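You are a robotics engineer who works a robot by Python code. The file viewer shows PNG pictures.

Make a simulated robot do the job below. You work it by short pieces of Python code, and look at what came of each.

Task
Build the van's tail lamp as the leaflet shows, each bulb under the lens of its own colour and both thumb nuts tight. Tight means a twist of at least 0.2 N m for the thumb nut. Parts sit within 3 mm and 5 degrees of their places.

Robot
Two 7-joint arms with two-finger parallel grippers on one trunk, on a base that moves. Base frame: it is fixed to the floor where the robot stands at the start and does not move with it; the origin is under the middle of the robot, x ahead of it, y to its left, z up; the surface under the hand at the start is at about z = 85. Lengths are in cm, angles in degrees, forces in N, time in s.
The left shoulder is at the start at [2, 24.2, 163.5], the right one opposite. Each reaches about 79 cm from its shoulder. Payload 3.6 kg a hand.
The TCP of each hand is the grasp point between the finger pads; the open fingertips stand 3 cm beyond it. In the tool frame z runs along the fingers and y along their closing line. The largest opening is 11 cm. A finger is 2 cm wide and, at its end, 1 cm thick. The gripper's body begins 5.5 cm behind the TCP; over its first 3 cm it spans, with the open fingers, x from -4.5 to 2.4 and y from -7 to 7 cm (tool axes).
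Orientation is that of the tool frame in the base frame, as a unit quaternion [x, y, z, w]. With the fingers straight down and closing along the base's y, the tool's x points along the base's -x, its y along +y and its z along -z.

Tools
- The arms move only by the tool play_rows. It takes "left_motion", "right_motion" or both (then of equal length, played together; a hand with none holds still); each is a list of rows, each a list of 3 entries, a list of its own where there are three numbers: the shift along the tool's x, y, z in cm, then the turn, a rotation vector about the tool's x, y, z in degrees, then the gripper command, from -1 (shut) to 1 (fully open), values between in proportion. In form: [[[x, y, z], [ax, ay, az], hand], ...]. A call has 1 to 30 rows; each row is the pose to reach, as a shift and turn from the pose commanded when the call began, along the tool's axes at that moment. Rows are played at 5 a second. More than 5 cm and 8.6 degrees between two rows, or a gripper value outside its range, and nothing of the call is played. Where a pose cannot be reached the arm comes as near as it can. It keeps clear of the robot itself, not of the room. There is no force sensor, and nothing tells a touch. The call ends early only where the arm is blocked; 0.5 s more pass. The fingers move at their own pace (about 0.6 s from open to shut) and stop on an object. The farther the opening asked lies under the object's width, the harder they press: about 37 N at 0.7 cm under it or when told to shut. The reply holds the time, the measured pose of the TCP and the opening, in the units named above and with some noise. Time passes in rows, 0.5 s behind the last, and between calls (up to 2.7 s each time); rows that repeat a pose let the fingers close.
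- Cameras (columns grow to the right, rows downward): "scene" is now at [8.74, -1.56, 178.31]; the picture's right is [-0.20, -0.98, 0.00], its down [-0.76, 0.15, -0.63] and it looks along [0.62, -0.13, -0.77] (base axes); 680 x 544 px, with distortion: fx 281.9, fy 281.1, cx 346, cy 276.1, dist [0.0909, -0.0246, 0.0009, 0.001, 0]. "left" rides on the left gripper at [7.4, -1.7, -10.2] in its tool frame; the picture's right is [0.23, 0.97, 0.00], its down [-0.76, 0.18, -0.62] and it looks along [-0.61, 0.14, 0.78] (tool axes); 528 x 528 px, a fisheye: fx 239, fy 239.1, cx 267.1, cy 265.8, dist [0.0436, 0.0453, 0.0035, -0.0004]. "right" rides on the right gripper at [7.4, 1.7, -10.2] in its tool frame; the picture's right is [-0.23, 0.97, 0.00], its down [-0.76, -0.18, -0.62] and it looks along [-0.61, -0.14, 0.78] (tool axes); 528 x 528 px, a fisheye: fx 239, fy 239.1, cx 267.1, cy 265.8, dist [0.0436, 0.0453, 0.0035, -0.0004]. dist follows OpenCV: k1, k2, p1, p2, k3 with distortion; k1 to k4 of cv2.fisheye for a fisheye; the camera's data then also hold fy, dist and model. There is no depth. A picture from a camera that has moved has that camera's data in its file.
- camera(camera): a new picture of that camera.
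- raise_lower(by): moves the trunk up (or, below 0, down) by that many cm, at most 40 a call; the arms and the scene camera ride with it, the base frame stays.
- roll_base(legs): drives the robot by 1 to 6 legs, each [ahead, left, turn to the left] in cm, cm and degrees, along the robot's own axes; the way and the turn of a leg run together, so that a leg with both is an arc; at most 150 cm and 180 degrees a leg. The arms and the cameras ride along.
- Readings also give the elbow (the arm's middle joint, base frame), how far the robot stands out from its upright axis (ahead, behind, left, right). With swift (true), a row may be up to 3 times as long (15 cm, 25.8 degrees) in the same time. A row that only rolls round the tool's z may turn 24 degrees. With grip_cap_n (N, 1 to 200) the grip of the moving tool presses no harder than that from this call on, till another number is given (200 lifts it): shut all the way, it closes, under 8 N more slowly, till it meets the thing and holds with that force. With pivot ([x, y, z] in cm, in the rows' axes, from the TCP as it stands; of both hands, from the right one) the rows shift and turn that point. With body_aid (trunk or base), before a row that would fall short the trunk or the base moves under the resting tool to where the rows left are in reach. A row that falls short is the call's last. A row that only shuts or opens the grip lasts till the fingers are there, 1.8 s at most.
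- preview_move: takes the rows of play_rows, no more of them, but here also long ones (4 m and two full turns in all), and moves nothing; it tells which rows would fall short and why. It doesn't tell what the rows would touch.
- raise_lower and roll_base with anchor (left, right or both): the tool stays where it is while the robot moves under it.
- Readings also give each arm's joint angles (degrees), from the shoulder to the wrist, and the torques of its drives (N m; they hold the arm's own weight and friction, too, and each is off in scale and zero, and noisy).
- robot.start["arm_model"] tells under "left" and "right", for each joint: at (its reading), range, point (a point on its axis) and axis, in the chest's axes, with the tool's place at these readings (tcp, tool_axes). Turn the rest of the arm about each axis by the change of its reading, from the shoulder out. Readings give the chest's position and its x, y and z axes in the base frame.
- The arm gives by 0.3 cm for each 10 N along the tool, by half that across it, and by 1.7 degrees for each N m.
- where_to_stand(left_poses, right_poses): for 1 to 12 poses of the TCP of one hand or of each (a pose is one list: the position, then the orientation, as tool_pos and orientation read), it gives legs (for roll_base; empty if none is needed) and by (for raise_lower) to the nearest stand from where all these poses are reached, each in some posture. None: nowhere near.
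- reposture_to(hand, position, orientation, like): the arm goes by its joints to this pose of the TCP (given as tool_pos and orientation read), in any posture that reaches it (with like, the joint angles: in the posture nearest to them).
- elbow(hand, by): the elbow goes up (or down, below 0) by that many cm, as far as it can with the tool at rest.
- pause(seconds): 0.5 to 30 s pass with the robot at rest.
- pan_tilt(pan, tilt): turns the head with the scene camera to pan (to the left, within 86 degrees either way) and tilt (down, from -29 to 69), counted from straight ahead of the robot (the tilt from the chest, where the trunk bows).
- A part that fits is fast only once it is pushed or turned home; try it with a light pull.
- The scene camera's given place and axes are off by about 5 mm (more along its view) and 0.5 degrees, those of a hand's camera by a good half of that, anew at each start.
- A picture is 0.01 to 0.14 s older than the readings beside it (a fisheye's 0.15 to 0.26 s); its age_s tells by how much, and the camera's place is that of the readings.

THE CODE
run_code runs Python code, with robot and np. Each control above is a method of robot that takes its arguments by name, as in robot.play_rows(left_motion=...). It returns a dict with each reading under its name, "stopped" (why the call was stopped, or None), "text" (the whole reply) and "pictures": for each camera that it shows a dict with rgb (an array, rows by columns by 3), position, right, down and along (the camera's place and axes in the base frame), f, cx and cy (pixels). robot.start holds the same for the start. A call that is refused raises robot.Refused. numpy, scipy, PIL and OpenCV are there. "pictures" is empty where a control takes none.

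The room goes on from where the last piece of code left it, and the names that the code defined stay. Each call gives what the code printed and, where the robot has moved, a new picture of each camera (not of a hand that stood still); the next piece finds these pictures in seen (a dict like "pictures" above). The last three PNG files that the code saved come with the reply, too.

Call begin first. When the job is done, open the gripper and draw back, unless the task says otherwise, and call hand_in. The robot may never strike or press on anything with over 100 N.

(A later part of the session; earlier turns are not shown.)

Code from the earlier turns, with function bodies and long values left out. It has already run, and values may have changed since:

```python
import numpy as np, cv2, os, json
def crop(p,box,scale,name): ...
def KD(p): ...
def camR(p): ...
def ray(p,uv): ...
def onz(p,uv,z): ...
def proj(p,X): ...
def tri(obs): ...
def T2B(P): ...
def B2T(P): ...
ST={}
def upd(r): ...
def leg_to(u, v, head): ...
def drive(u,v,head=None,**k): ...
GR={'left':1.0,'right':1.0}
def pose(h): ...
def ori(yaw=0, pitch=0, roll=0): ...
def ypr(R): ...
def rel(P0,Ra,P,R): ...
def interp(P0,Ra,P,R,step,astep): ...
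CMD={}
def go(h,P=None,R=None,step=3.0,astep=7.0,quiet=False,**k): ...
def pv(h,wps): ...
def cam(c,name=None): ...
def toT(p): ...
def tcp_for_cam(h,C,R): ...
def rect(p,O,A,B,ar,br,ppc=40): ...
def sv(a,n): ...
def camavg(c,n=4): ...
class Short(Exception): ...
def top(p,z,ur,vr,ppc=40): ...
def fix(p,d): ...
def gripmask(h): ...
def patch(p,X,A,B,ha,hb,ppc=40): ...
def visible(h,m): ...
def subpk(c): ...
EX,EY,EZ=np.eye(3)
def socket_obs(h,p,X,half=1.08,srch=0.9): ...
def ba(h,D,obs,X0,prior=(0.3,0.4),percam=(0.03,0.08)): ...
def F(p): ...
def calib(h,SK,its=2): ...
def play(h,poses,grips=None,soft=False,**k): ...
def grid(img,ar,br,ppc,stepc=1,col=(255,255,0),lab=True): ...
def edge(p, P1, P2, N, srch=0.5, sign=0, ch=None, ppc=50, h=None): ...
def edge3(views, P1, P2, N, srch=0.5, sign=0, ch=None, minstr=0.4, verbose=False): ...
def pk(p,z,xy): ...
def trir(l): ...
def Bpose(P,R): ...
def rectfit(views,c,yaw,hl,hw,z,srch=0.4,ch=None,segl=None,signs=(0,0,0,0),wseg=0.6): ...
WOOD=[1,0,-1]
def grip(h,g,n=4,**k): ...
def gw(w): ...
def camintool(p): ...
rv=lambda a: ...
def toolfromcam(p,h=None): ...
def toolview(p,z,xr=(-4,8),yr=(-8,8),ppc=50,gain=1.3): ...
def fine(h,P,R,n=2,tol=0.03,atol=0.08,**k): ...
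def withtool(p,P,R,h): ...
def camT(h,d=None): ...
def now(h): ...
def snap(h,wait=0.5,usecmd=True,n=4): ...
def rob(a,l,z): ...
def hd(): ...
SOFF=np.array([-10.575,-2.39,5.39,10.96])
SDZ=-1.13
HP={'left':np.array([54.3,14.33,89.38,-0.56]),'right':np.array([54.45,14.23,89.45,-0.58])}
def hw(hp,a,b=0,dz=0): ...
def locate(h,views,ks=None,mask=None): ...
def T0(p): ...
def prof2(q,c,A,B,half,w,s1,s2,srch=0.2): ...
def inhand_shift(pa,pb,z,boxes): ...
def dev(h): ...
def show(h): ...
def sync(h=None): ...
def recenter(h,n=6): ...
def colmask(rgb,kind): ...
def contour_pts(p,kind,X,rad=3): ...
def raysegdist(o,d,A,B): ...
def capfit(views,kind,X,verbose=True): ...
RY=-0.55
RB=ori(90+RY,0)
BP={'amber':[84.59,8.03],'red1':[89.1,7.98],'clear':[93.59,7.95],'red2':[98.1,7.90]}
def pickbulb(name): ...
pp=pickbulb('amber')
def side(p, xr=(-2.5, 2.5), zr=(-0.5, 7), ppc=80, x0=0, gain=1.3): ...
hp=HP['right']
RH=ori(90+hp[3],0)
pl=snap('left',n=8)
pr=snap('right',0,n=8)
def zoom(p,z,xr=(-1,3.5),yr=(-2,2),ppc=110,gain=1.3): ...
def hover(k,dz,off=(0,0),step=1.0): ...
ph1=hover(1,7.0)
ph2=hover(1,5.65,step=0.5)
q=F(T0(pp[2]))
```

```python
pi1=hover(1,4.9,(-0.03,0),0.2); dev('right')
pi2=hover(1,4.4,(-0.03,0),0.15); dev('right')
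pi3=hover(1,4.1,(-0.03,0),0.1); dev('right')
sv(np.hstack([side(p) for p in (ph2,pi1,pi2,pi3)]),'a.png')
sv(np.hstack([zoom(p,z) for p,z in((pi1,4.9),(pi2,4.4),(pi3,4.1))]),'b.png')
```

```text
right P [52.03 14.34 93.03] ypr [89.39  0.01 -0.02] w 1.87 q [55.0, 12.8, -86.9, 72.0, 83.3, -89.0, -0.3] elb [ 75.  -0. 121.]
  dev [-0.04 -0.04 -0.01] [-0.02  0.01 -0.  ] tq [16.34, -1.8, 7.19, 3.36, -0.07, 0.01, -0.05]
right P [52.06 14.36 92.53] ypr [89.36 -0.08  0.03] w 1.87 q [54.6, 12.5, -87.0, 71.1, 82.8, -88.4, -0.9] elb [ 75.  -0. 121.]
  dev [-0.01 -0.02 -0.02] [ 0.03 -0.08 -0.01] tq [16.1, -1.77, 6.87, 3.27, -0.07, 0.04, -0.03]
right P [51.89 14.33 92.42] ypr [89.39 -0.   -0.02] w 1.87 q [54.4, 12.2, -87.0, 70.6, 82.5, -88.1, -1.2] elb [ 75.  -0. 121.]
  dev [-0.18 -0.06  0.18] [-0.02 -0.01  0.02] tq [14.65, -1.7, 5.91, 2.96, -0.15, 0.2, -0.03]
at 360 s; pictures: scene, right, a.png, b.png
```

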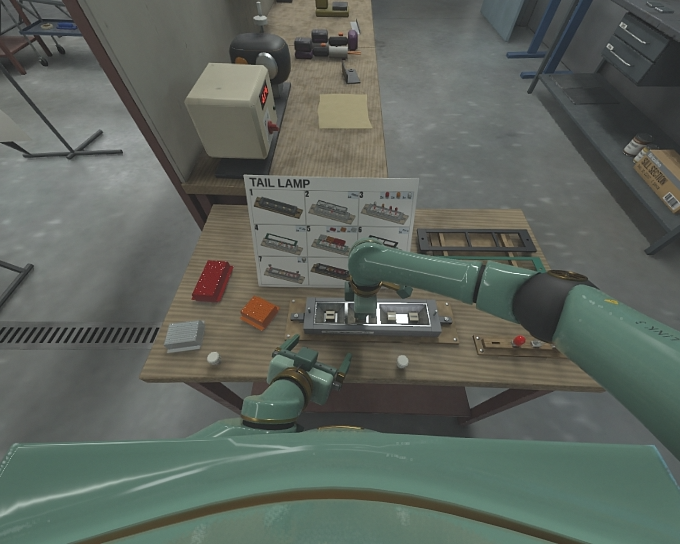

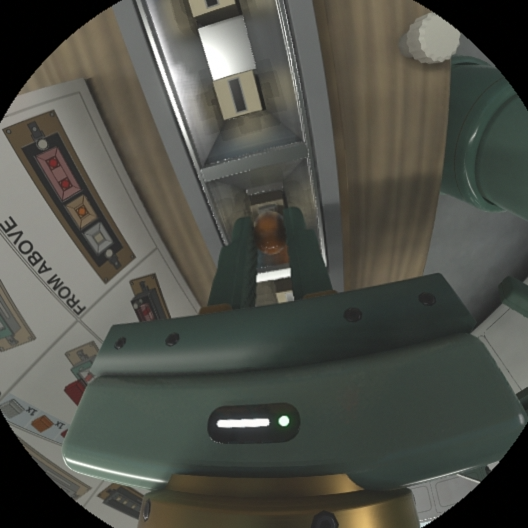

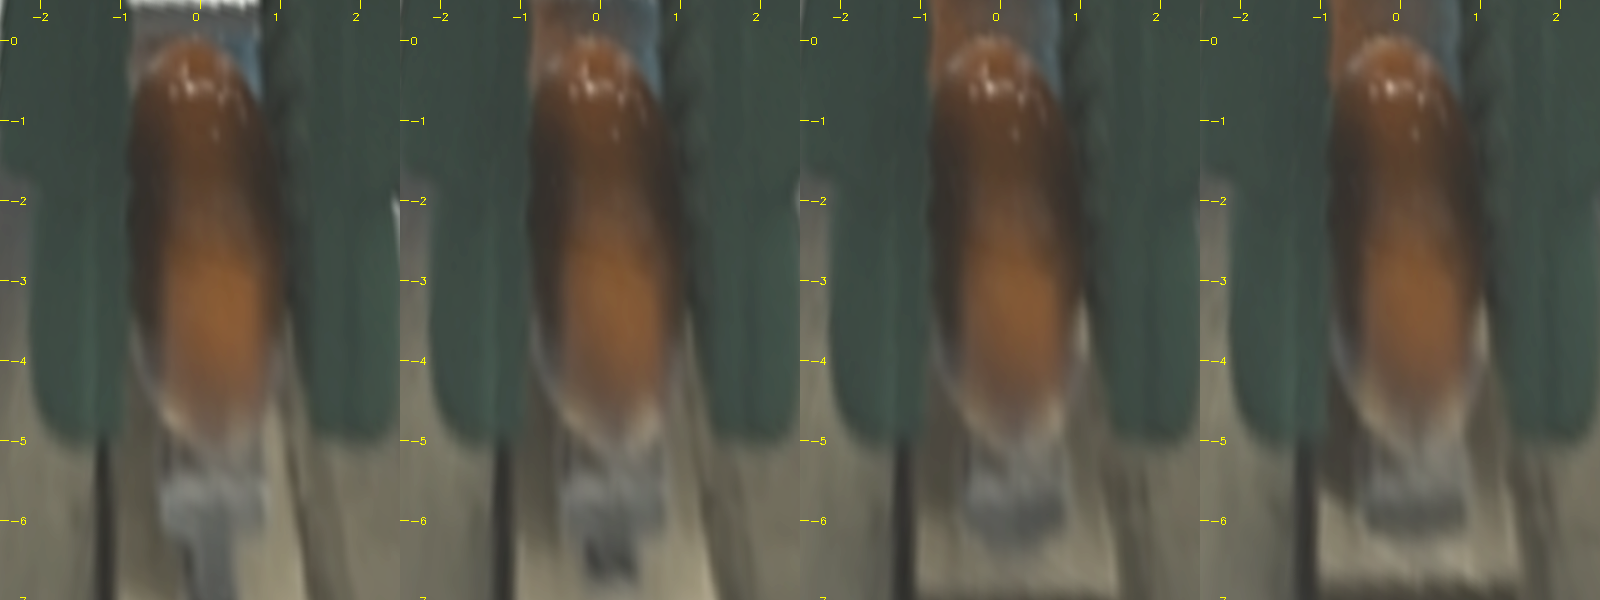

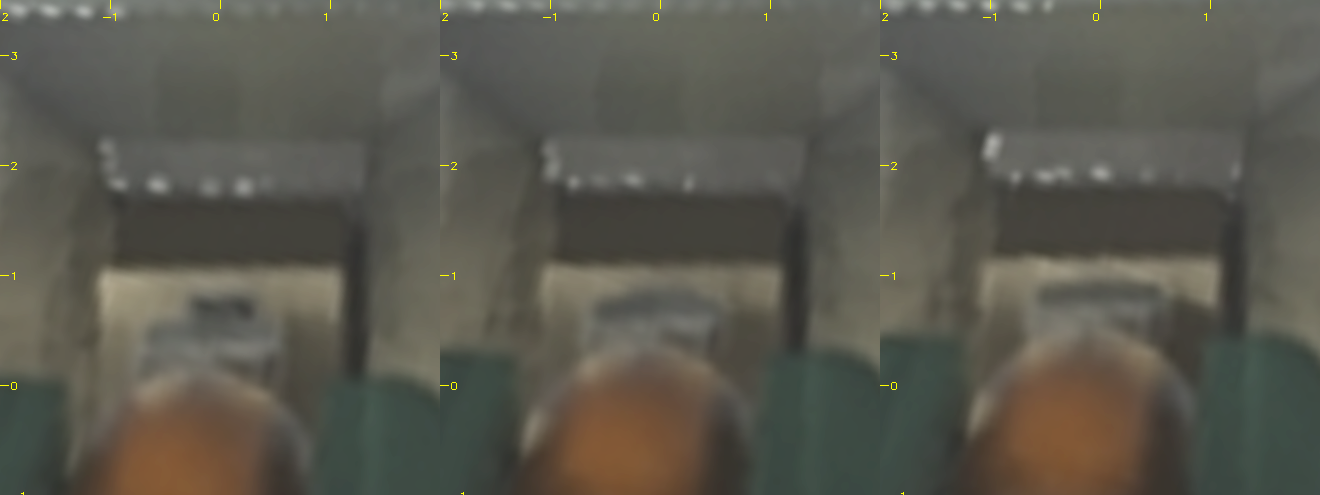

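```python
def truez(p,k,dz):
    # hand height over the socket from where the socket's near edge and its neighbour appear
    q=F(T0(p)); e=edge(q,[1.1,-0.8,dz],[1.1,0.8,dz],EX,0.4,-1); return round(1.1+e[0],3)
def bulbtop(p):
    q=F(T0(p)); return round(edge(q,[0,-0.1,0],[0,0.35,0],EZ,0.5,1,WOOD)[0],2), round(edge(q,[0,-0.6,6.2],[0,0.2,6.2],EZ,0.4,1)[0]+6.2,2)
for p,z in((ph2,5.65),(pi1,4.9),(pi2,4.4),(pi3,4.1)): print(z,truez(p,1,z),bulbtop(p))
seq=[]
for z in (3.95,3.8,3.65):
    p=hover(1,z,(-0.03,0),0.1); dev('right'); seq.append(p); print(z,truez(p,1,4.15),bulbtop(p))
sv(np.hstack([side(p) for p in [pi3]+seq]),'a.png')
```

```text
5.65 1.05 (np.float64(0.01), np.float64(6.07))
4.9 1.054 (np.float64(0.01), np.float64(6.56))
4.4 1.082 (np.float64(0.0), np.float64(6.33))
4.1 1.149 (np.float64(0.01), np.float64(6.23))
right P [51.89 14.32 92.42] ypr [89.39 -0.01  0.  ] w 1.87 q [54.4, 12.2, -87.0, 70.6, 82.5, -88.1, -1.2] elb [ 75.  -1. 121.]
  dev [-0.18 -0.05  0.33] [-0.   -0.02  0.02] tq [13.76, -1.6, 5.69, 2.7, -0.1, 0.33, -0.01]
3.95 1.127 (np.float64(0.01), np.float64(6.23))
right P [51.89 14.33 92.42] ypr [89.4  -0.03 -0.01] w 1.87 q [54.4, 12.1, -87.0, 70.4, 82.5, -88.1, -1.2] elb [ 75.  -1. 121.]
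  dev [-0.19 -0.05  0.48] [ 0.   -0.04  0.02] tq [12.29, -1.67, 5.03, 2.15, -0.19, 0.51, -0.03]
3.8 1.126 (np.float64(0.01), np.float64(6.23))
right P [51.89 14.33 92.42] ypr [89.4  -0.04 -0.  ] w 1.87 q [54.4, 12.1, -87.0, 70.3, 82.5, -88.1, -1.3] elb [ 75.  -1. 121.]
  dev [-0.18 -0.06  0.63] [ 0.04 -0.03  0.02] tq [11.6, -1.44, 4.5, 1.92, -0.2, 0.63, -0.03]
3.65 1.128 (np.float64(-0.0), np.float64(6.24))
at 363 s; pictures: scene, a.png
```

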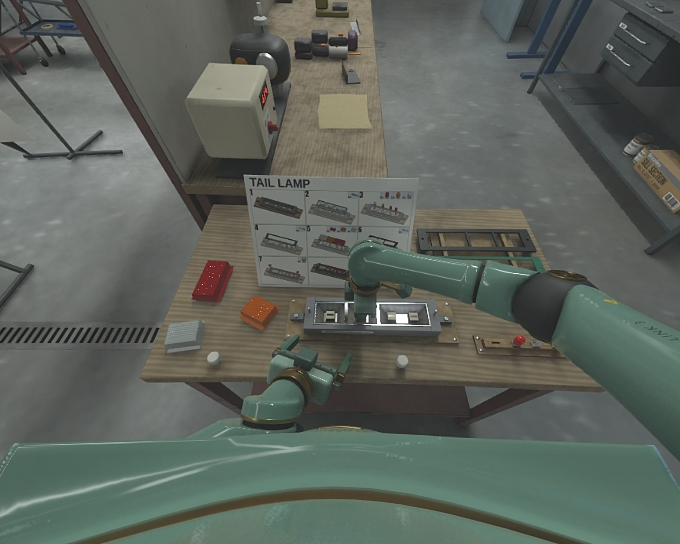

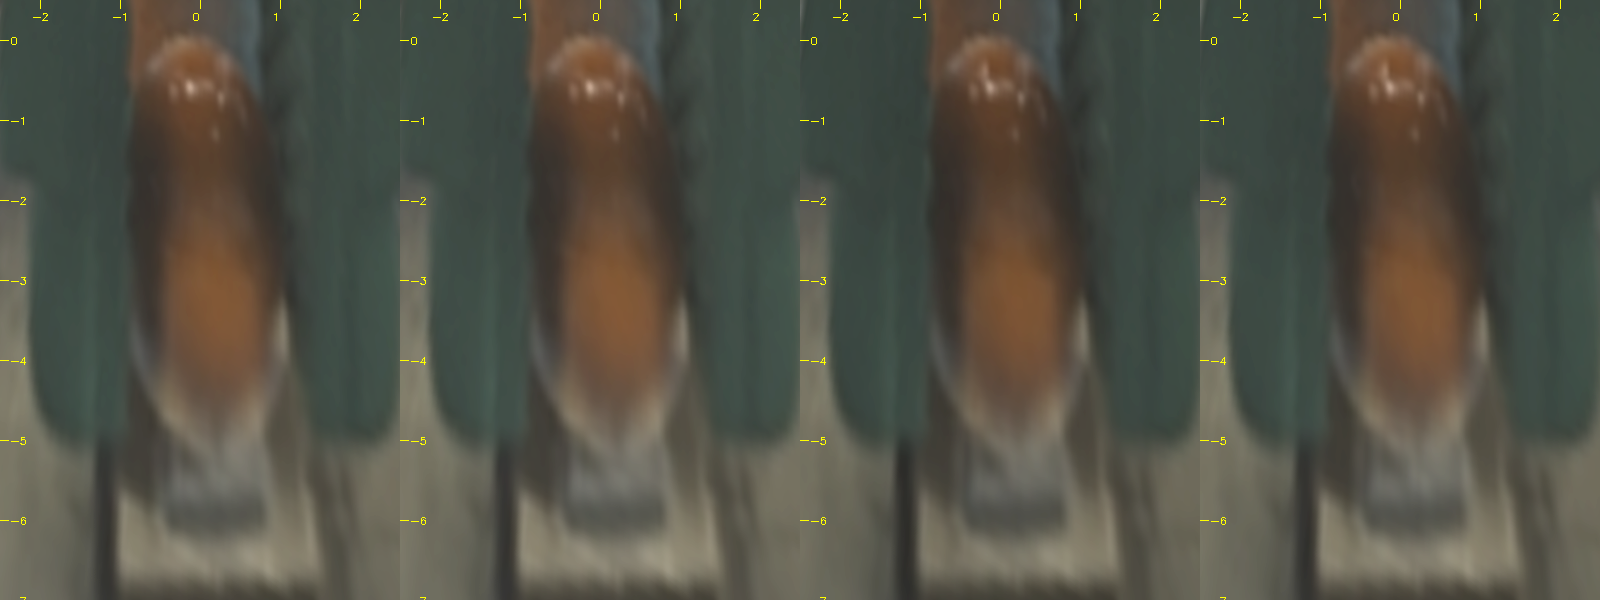

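```python
seq=[]
for z in (4.25,4.35,4.45,4.55):
    p=hover(1,z,(-0.03,0),0.1); dev('right'); seq.append(p); print(z,truez(p,1,4.15),bulbtop(p))
    if truez(p,1,4.15)>1.17: break
sv(np.hstack([side(p) for p in seq]),'a.png')
```

```text
right P [51.89 14.33 92.43] ypr [89.41  0.01 -0.01] w 1.87 q [54.4, 12.4, -87.0, 70.9, 82.5, -88.2, -1.0] elb [ 75.  -0. 121.]
  dev [-0.18 -0.05  0.03] [-0.02  0.06  0.02] tq [16.93, -2.33, 7.38, 3.5, -0.08, -0.05, -0.02]
4.25 1.125 (np.float64(0.01), np.float64(6.23))
right P [51.89 14.33 92.43] ypr [89.4   0.05 -0.02] w 1.87 q [54.4, 12.4, -87.0, 70.9, 82.5, -88.2, -1.0] elb [ 75.  -0. 121.]
  dev [-0.17 -0.05 -0.06] [-0.04  0.06  0.01] tq [18.49, -2.38, 8.16, 3.77, -0.18, -0.09, -0.02]
4.35 1.127 (np.float64(0.0), np.float64(6.24))
right P [52.03 14.27 92.68] ypr [89.49  0.03  0.13] w 1.87 q [54.6, 12.5, -86.9, 71.3, 82.7, -88.6, -0.7] elb [ 75.  -0. 121.]
  dev [-0.03 -0.11  0.06] [0.1  0.03 0.06] tq [15.24, -1.31, 6.85, 3.38, -0.06, 0.03, -0.01]
4.45 1.266 (np.float64(0.0), np.float64(6.48))
at 367 s; pictures: scene, a.png
```

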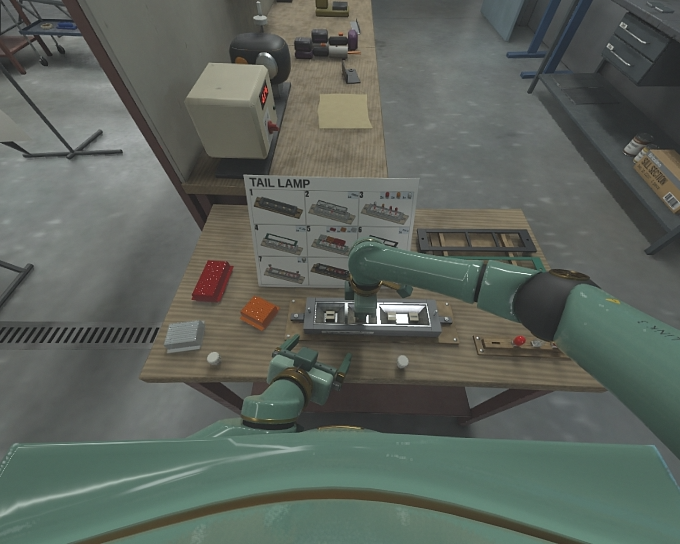

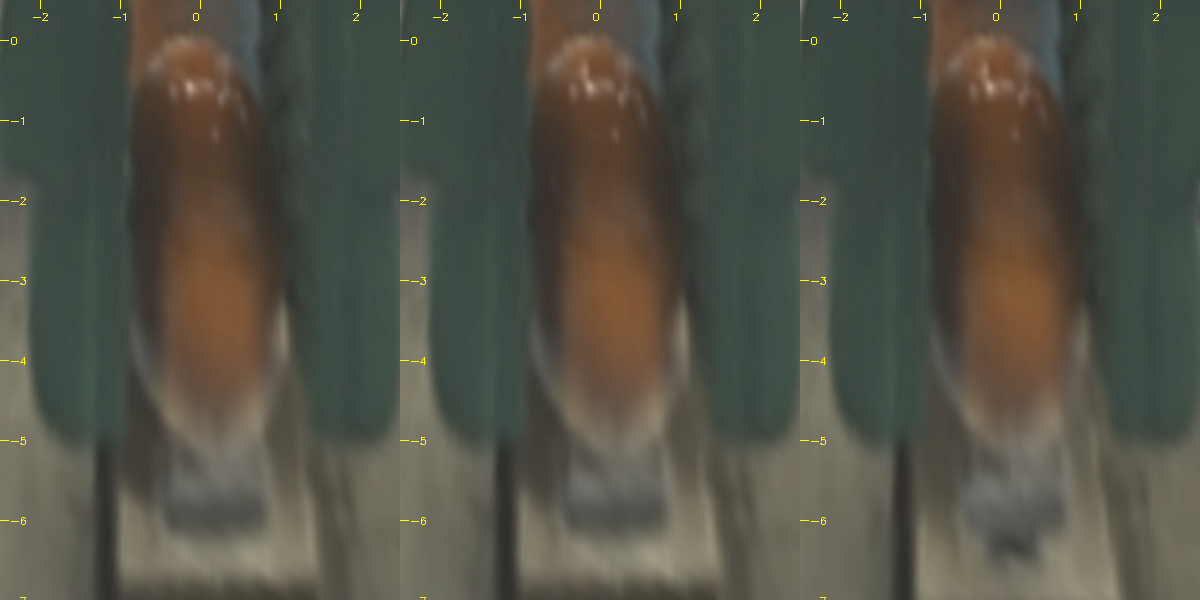

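```python
def seat(k,off,zc=4.25):
    hp=HP['right']; R=ori(90+hp[3],0); W=lambda z: hw(hp,SOFF[k]+off[0],off[1],SDZ+z)
    go('right',W(zc-0.42),R,step=0.1,quiet=True); p1=snap('right',n=8); t1=ST['right_joint torques'][0]
    go('right',W(zc-0.04),R,step=0.1,quiet=True); p2=snap('right',n=8); t2=ST['right_joint torques'][0]
    go('right',W(zc+0.05),R,step=0.1,quiet=True); p3=snap('right',n=8); t3=ST['right_joint torques'][0]
    print('pushed/neutral/pulled: edge',[truez(p,k,4.15) for p in(p1,p2,p3)],'tq',t1,t2,t3,[bulbtop(p) for p in(p1,p2,p3)])
    go('right',W(zc-0.15),R,step=0.1,quiet=True)
    return p1,p2,p3
def release_up(h,w0,w1,up=5):
    P,R=CMD[h]; ws=list(np.linspace(w0,w1,5))+[w1]
    play(h,[(P,R)]*len(ws),[gw(w) for w in ws]); go(h,P+[0,0,up],R,step=1.2)
ps_=seat(1,(-0.03,0))
release_up('right',1.7,3.0,6); pz=snap('right',n=8)
sv(np.hstack([side(p) for p in ps_]),'a.png')
crop(pz,(200,130,330,260),7,'b.png')
```

```text
pushed/neutral/pulled: edge [np.float64(1.125), np.float64(1.125), np.float64(1.127)] tq 13.22 15.53 17.03 [(np.float64(0.01), np.float64(6.23)), (np.float64(0.01), np.float64(6.24)), (np.float64(0.01), np.float64(6.24))]
right P [52.03 14.28 98.19] ypr [89.35  0.02  0.05] w 3.03 q [59.4, 15.9, -85.9, 81.2, 89.5, -96.8, 6.9] elb [ 77.   1. 123.]
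at 376 s; pictures: scene, right, a.png, b.png
```

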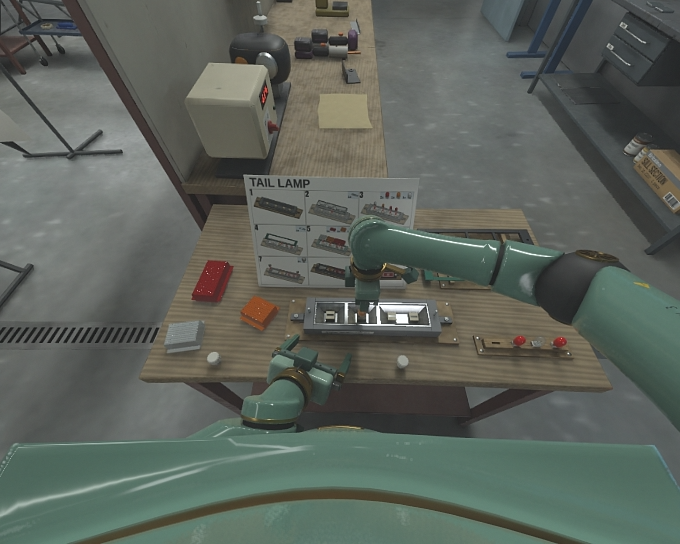

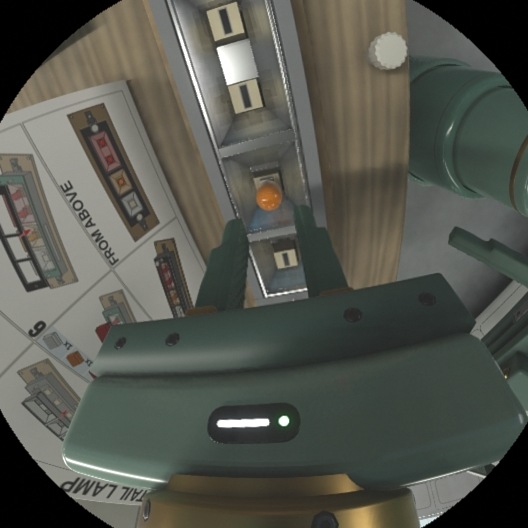

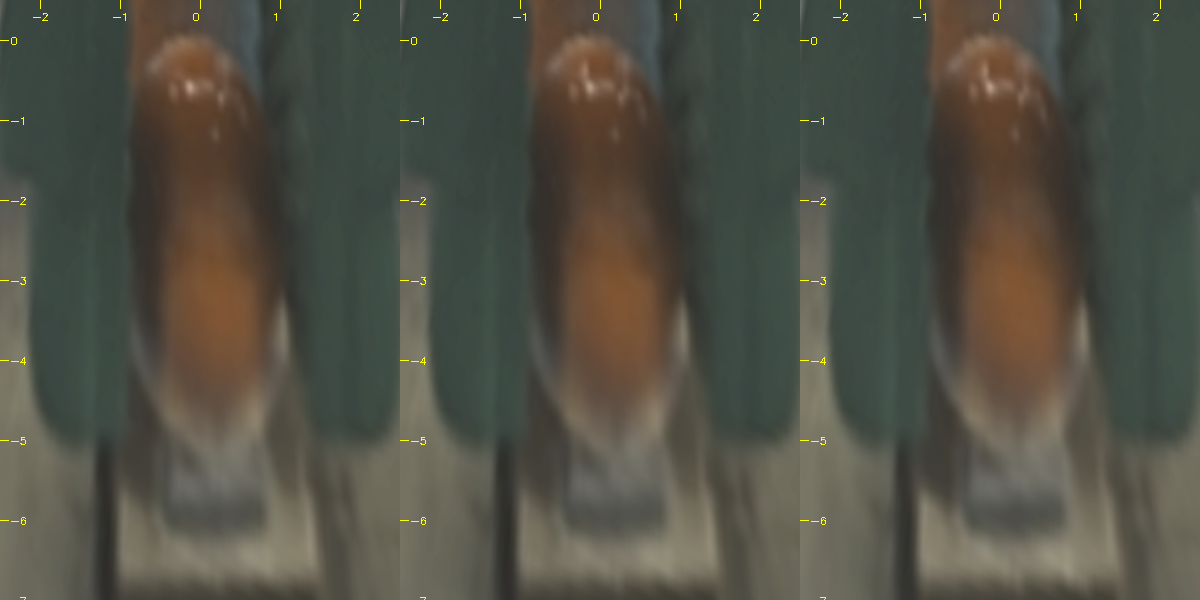

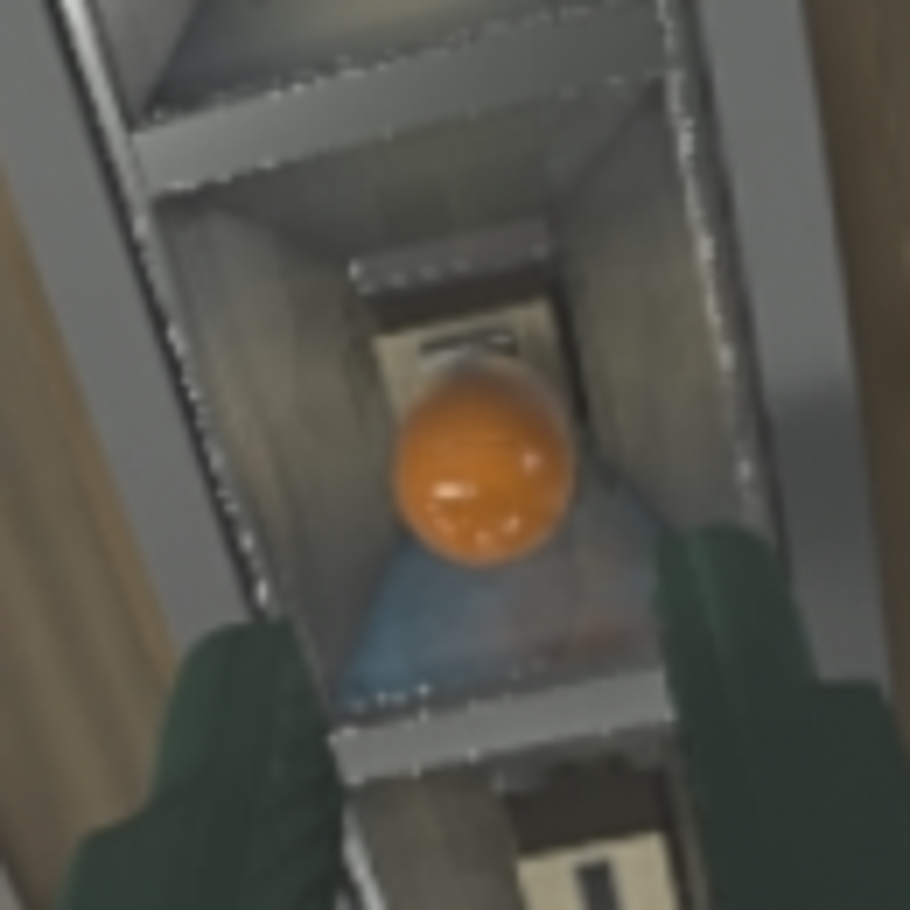

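```python
go('left',[34,0,103],ori(-10,35),quiet=True); go('left',[22,8,105],ori(0,20))
go('right',[75,12,99],RB,quiet=True)
pp=pickbulb('clear')
go('right',[75,12,100],RH,quiet=True); go('right',hw(hp,SOFF[0],0,9.5),RH,quiet=True)
ph1=hover(0,7.5); ph2=hover(0,5.75,step=0.5)
def report(p,z):
    q=F(T0(p)); a=prof2(q,[0.85,0,z],EY,EX,1.1,0.15,1,-1,0.3); e=edge(q,[1.1,-0.9,z],[1.1,0.9,z],EX,0.3,-1)
    print('socket y',a,'end x',round(1.1+e[0],3)); return a[0],1.1+e[0]
report(ph1,7.5); report(ph2,5.75)
sv(np.hstack([side(p) for p in pp]),'a.png'); sv(np.hstack([zoom(ph1,7.5),zoom(ph2,5.75)]),'b.png')
```

```text
left P [ 21.93   8.05 104.94] ypr [-0.12 20.08  0.23] w 10.98 q [4.8, 32.8, -19.3, 128.0, 65.6, -121.7, 75.4] elb [  7. -22. 113.]
right P [93.43  8.01 91.25] ypr [89.34  0.1  -0.11] w 3.43 q [43.5, 65.1, -80.3, 80.6, 91.2, -62.7, -53.2] elb [ 98. -14. 128.]
grip right -1 w 1.89
  dev [-0.18  0.07 -0.03] [-0.13  0.09 -0.1 ] tq [10.36, 7.66, 6.56, 1.59, 0.11, 0.06, -0.03]
  dev [-0.07 -0.   -0.01] [-0.06  0.09 -0.1 ] tq [10.39, 7.23, 6.93, 1.41, 0.21, -0.02, -0.06]
right P [93.59  7.95 96.99] ypr [89.36  0.02 -0.09] w 1.89 q [47.3, 71.7, -78.5, 90.5, 94.5, -70.4, -48.3] elb [100. -16. 131.]
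right P [43.86 14.52 95.54] ypr [89.4   0.02 -0.09] w 1.89 q [57.8, -0.5, -87.2, 61.9, 86.1, -92.3, 3.4] elb [ 68.   0. 122.]
right P [43.88 14.45 93.94] ypr [89.36  0.08 -0.11] w 1.89 q [56.3, -1.6, -87.5, 58.5, 84.1, -89.6, 0.9] elb [ 67.   0. 122.]
socket y (np.float64(-0.019), np.float64(2.217)) end x 1.035
socket y (np.float64(-0.003), np.float64(2.196)) end x 1.011
at 398 s; pictures: scene, right, left, a.png, b.png
```

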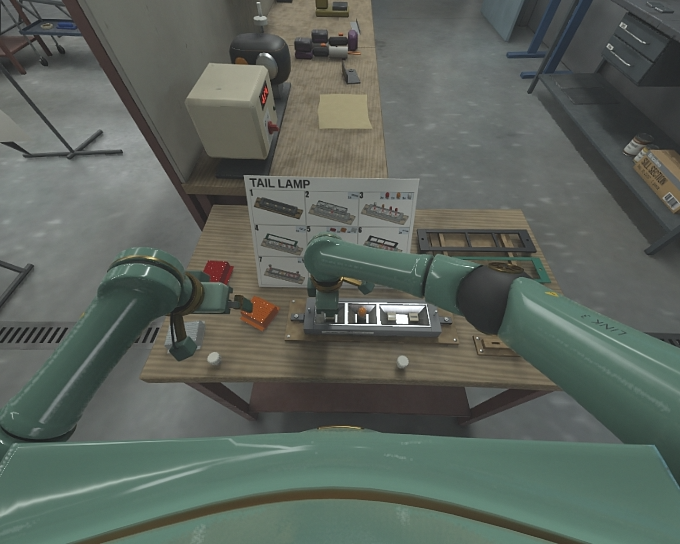

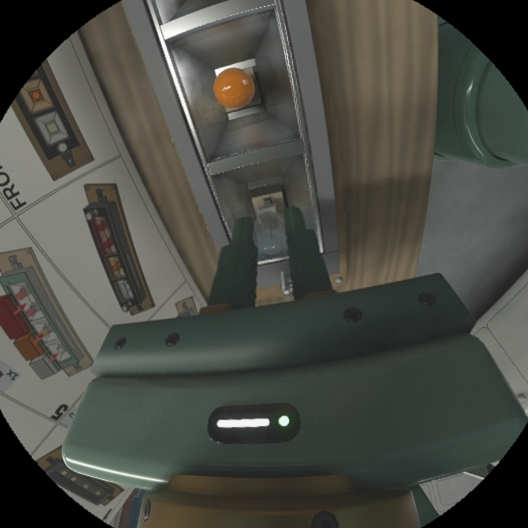

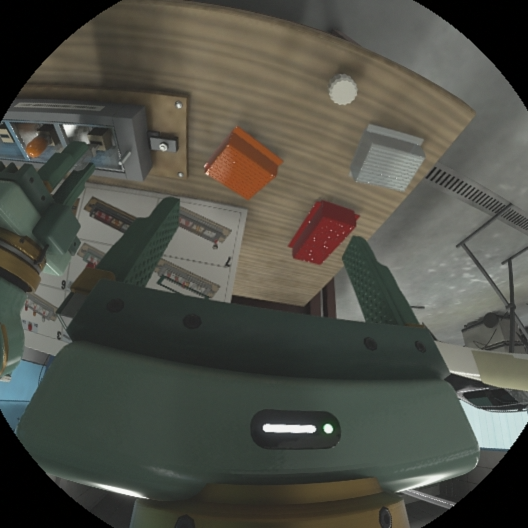

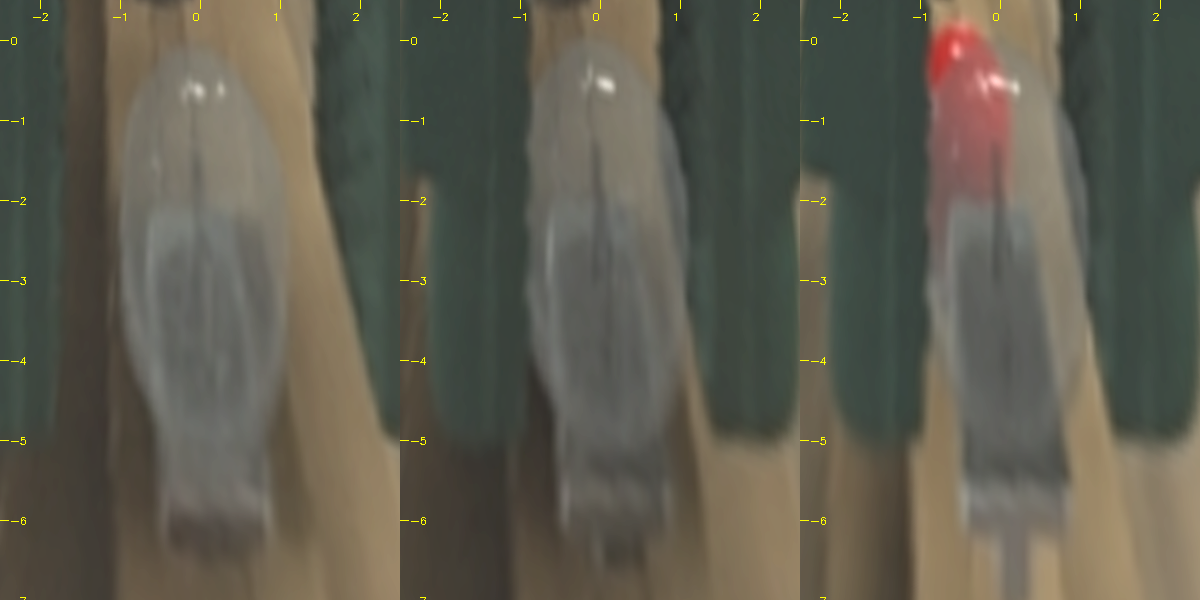

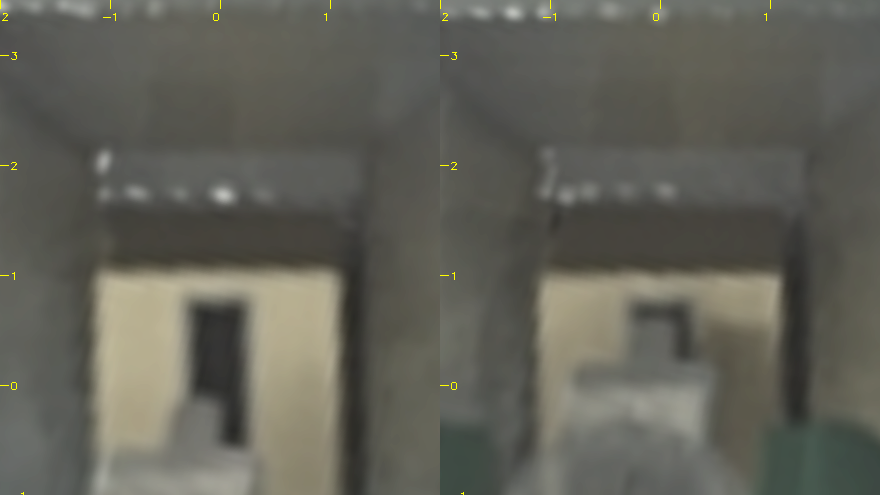

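```python
def insert(k,off):
    out=[]
    for z,st in((5.0,0.2),(4.5,0.15)):
        p=hover(k,z,off,st); print(z,truez(p,k,z),bulbtop(p),ST['right_joint torques']); out.append(p)
    return out
off=(-0.07,0)
pi=insert(0,off)
sv(np.hstack([zoom(p,z) for p,z in zip(pi,(5.0,4.5))]),'b.png')
if abs(truez(pi[1],0,4.5)-1.09)<0.07:
    ps_=seat(0,off); sv(np.hstack([side(p) for p in pi+list(ps_)]),'a.png')
```

```text
right P [43.75 14.39 93.08] ypr [89.35  0.01 -0.15] w 1.89 q [55.6, -2.6, -87.5, 56.0, 83.3, -88.2, -0.8] elb [ 67.  -0. 122.]
5.0 1.113 (np.float64(-0.1), np.float64(6.11)) [16.08, -3.97, 6.2, 3.51, 0.17, 0.11, -0.02]
right P [43.73 14.49 92.56] ypr [89.35  0.01 -0.2 ] w 1.89 q [55.2, -3.1, -87.5, 54.9, 82.8, -87.4, -1.6] elb [ 67.  -0. 122.]
4.5 1.13 (np.float64(-0.04), np.float64(6.51)) [16.05, -4.06, 5.92, 3.51, 0.03, 0.13, -0.02]
pushed/neutral/pulled: edge [np.float64(1.128), np.float64(1.128), np.float64(1.128)] tq 12.81 15.48 17.09 [(np.float64(-0.06), np.float64(6.26)), (np.float64(-0.08), np.float64(6.26)), (np.float64(-0.07), np.float64(6.26))]
at 406 s; pictures: scene, right, b.png, a.png
```

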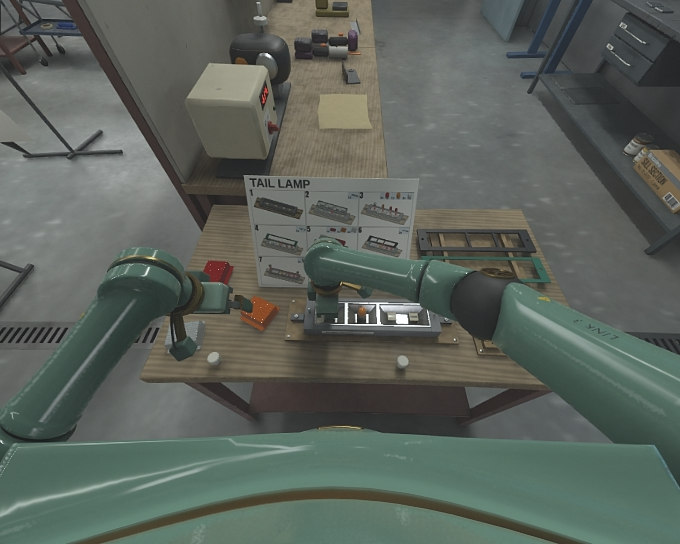

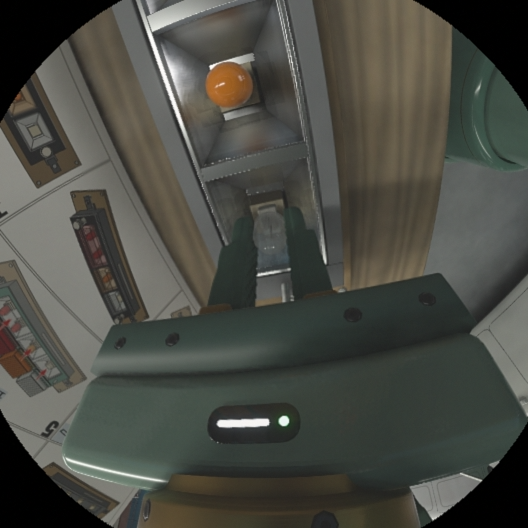

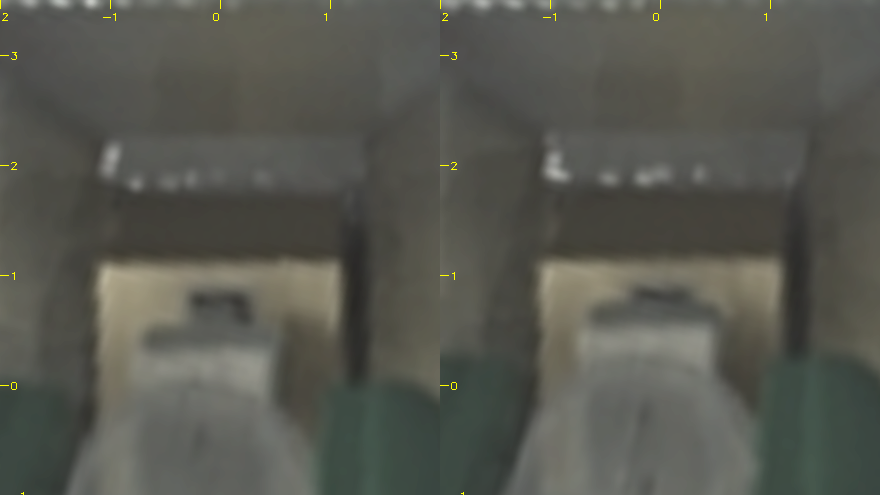

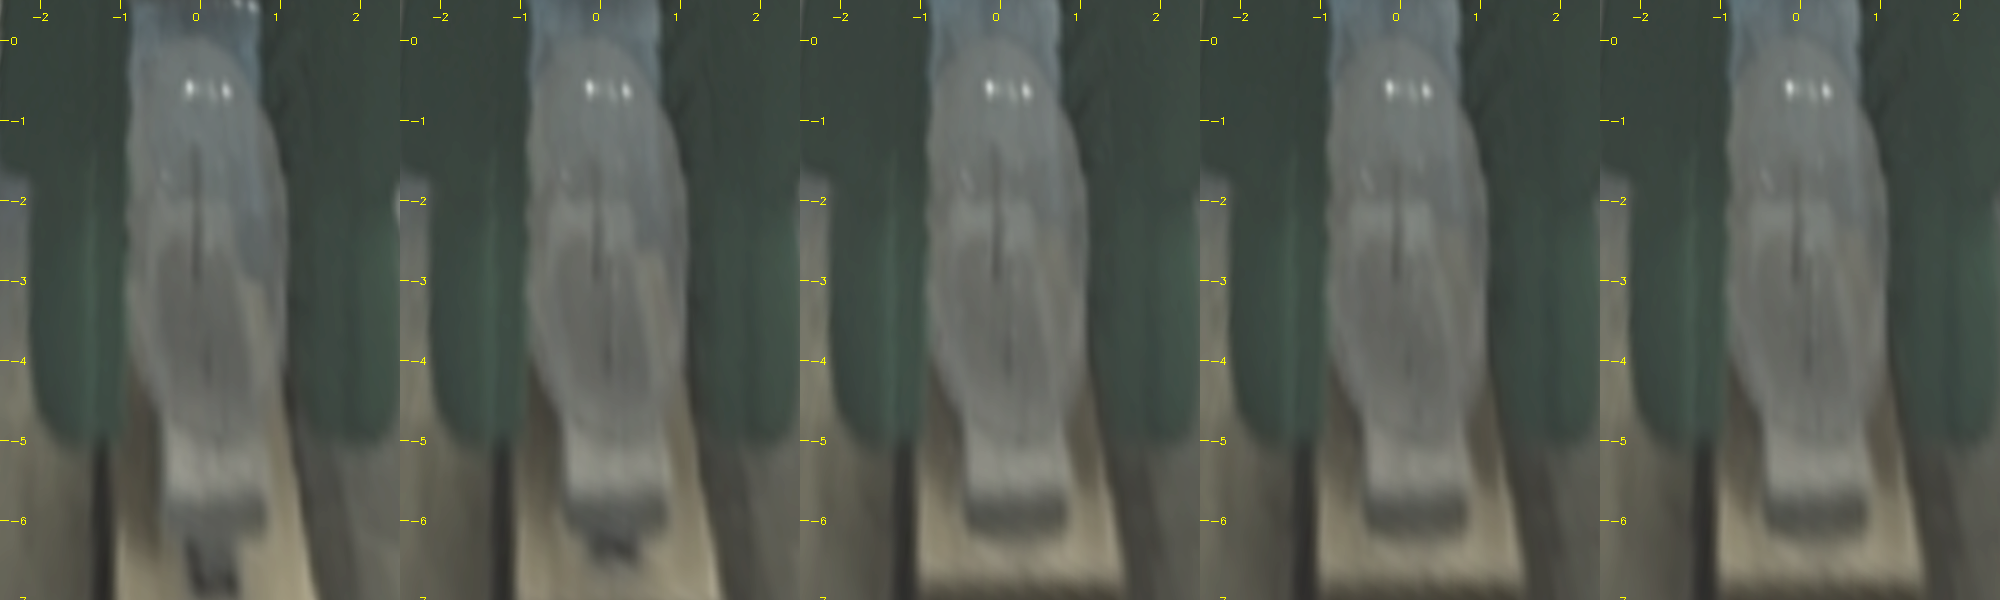

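```python
release_up('right',1.7,3.0,6.5)
go('right',[75,12,99],RB,quiet=True)
pp=pickbulb('red1')
go('right',[75,12,100],RH,quiet=True); go('right',hw(hp,SOFF[2],0,9.5),RH,quiet=True)
ph1=hover(2,7.5); ph2=hover(2,5.75,step=0.5)
report(ph1,7.5); report(ph2,5.75)
sv(np.hstack([side(p) for p in pp]),'a.png'); sv(np.hstack([zoom(ph1,7.5),zoom(ph2,5.75)]),'b.png')
```

```text
right P [43.75 14.43 98.62] ypr [89.33 -0.06 -0.06] w 3.05 q [60.0, 1.1, -85.7, 67.4, 89.3, -97.8, 8.1] elb [ 69.   1. 124.]
right P [89.07  8.04 91.21] ypr [89.37 -0.01 -0.15] w 3.45 q [42.8, 62.9, -79.4, 86.3, 86.3, -66.1, -43.2] elb [ 98. -14. 127.]
grip right -1 w 1.89
  dev [0.   0.17 0.03] [-0.16  0.   -0.15] tq [10.98, 6.96, 7.05, 2.2, 0.09, 0.09, -0.03]
  dev [0.08 0.03 0.01] [-0.11 -0.06 -0.09] tq [10.72, 7.01, 7.23, 2.03, 0.23, 0.03, -0.04]
right P [89.08  7.89 97.01] ypr [89.37  0.05 -0.02] w 1.89 q [46.7, 69.3, -77.6, 96.4, 90.7, -73.8, -38.3] elb [ 99. -15. 130.]
right P [59.83 14.36 95.57] ypr [89.29  0.02 -0.11] w 1.89 q [55.7, 26.7, -84.5, 84.6, 86.1, -91.5, -1.9] elb [ 83.  -2. 123.]
right P [59.72 14.3  93.86] ypr [89.35  0.03 -0.02] w 1.86 q [54.1, 25.6, -84.7, 81.9, 84.1, -89.2, -3.9] elb [ 82.  -2. 122.]
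socket y (np.float64(0.034), np.float64(2.229)) end x 1.037
socket y (np.float64(0.019), np.float64(2.202)) end x 1.066
at 427 s; pictures: scene, right, a.png, b.png
```

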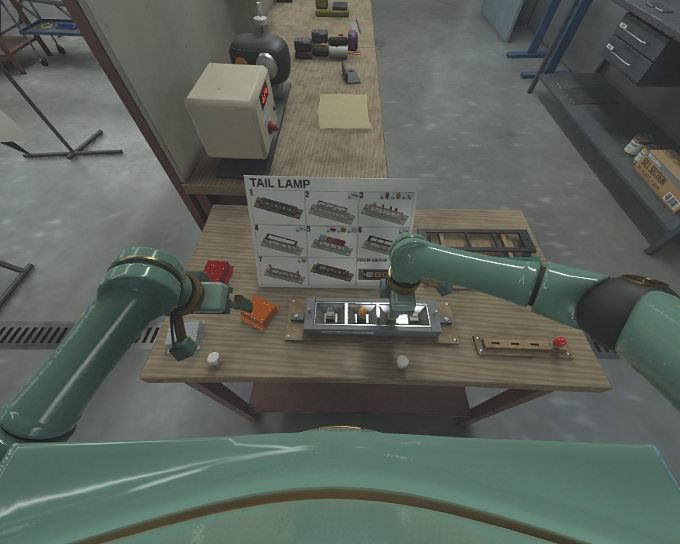

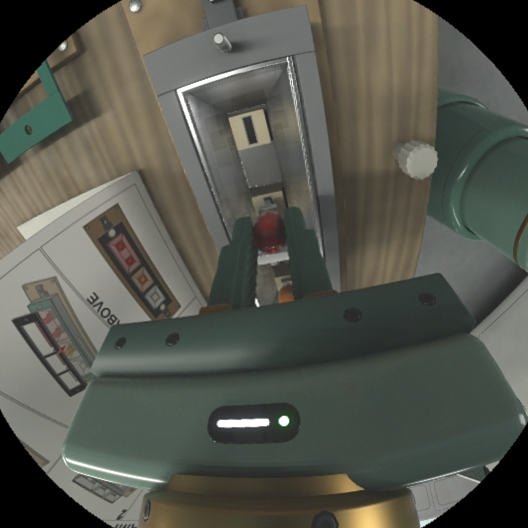

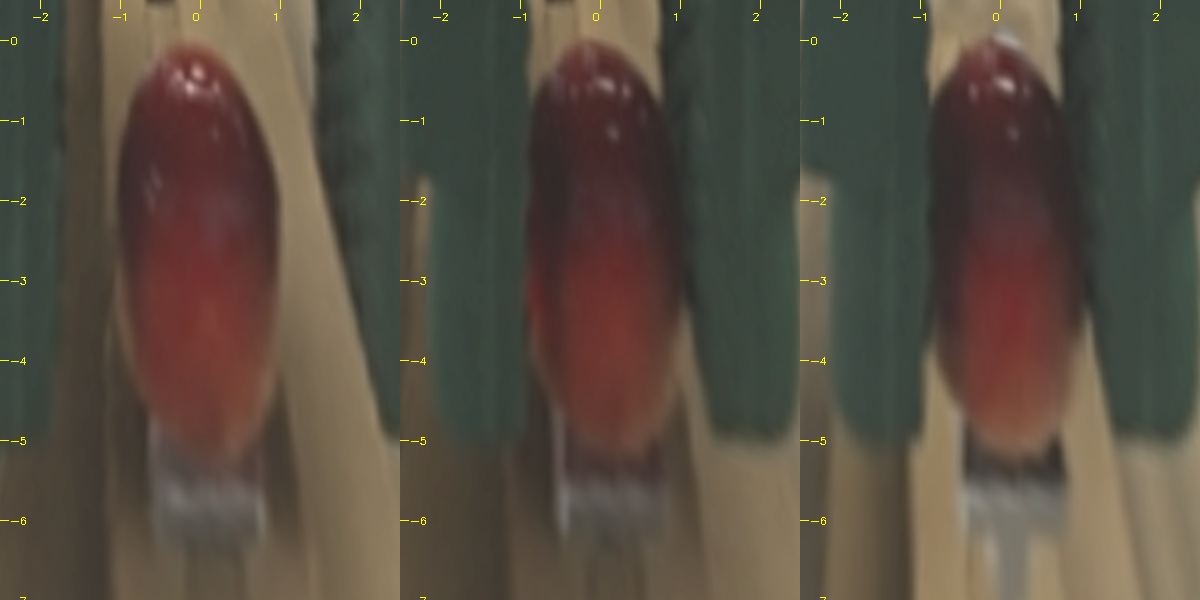

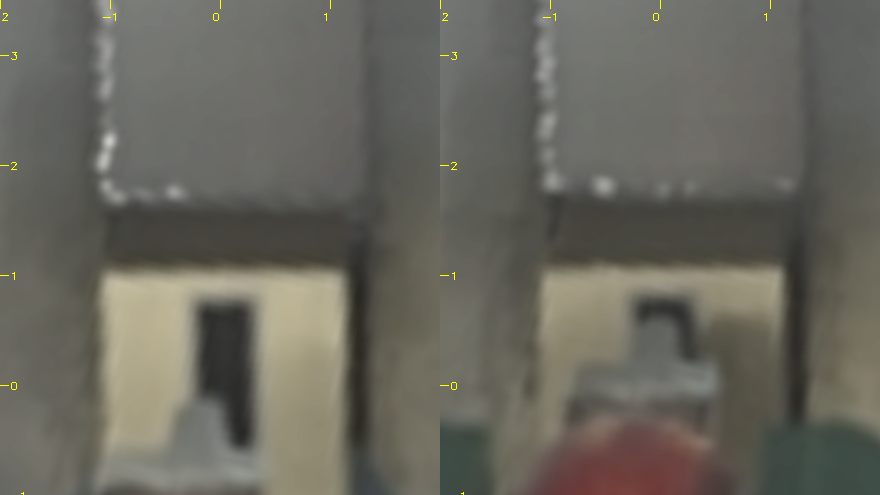

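```python
off=(-0.02,-0.02)
pi=insert(2,off)
sv(np.hstack([zoom(p,z) for p,z in zip(pi,(5.0,4.5))]),'b.png')
if abs(truez(pi[1],2,4.5)-1.09)<0.07:
    ps_=seat(2,off); sv(np.hstack([side(p) for p in pi+list(ps_)]),'a.png')
```

```text
right P [59.79 14.34 93.16] ypr [89.34  0.03 -0.05] w 1.86 q [53.4, 25.1, -84.7, 80.6, 83.1, -88.0, -4.8] elb [ 82.  -2. 122.]
5.0 1.079 (np.float64(-0.03), np.float64(6.09)) [15.23, 0.17, 7.13, 3.44, 0.29, 0.01, -0.03]
right P [59.78 14.35 92.61] ypr [89.34 -0.03 -0.15] w 1.86 q [53.0, 24.6, -84.7, 79.4, 82.6, -87.3, -5.7] elb [ 81.  -2. 121.]
4.5 1.075 (np.float64(-0.02), np.float64(6.46)) [15.18, 0.28, 6.83, 3.39, 0.16, 0.03, -0.02]
pushed/neutral/pulled: edge [np.float64(1.134), np.float64(1.136), np.float64(1.135)] tq 11.64 15.1 16.58 [(np.float64(-0.03), np.float64(6.27)), (np.float64(-0.01), np.float64(6.27)), (np.float64(-0.02), np.float64(6.27))]
at 436 s; pictures: scene, right, b.png, a.png
```

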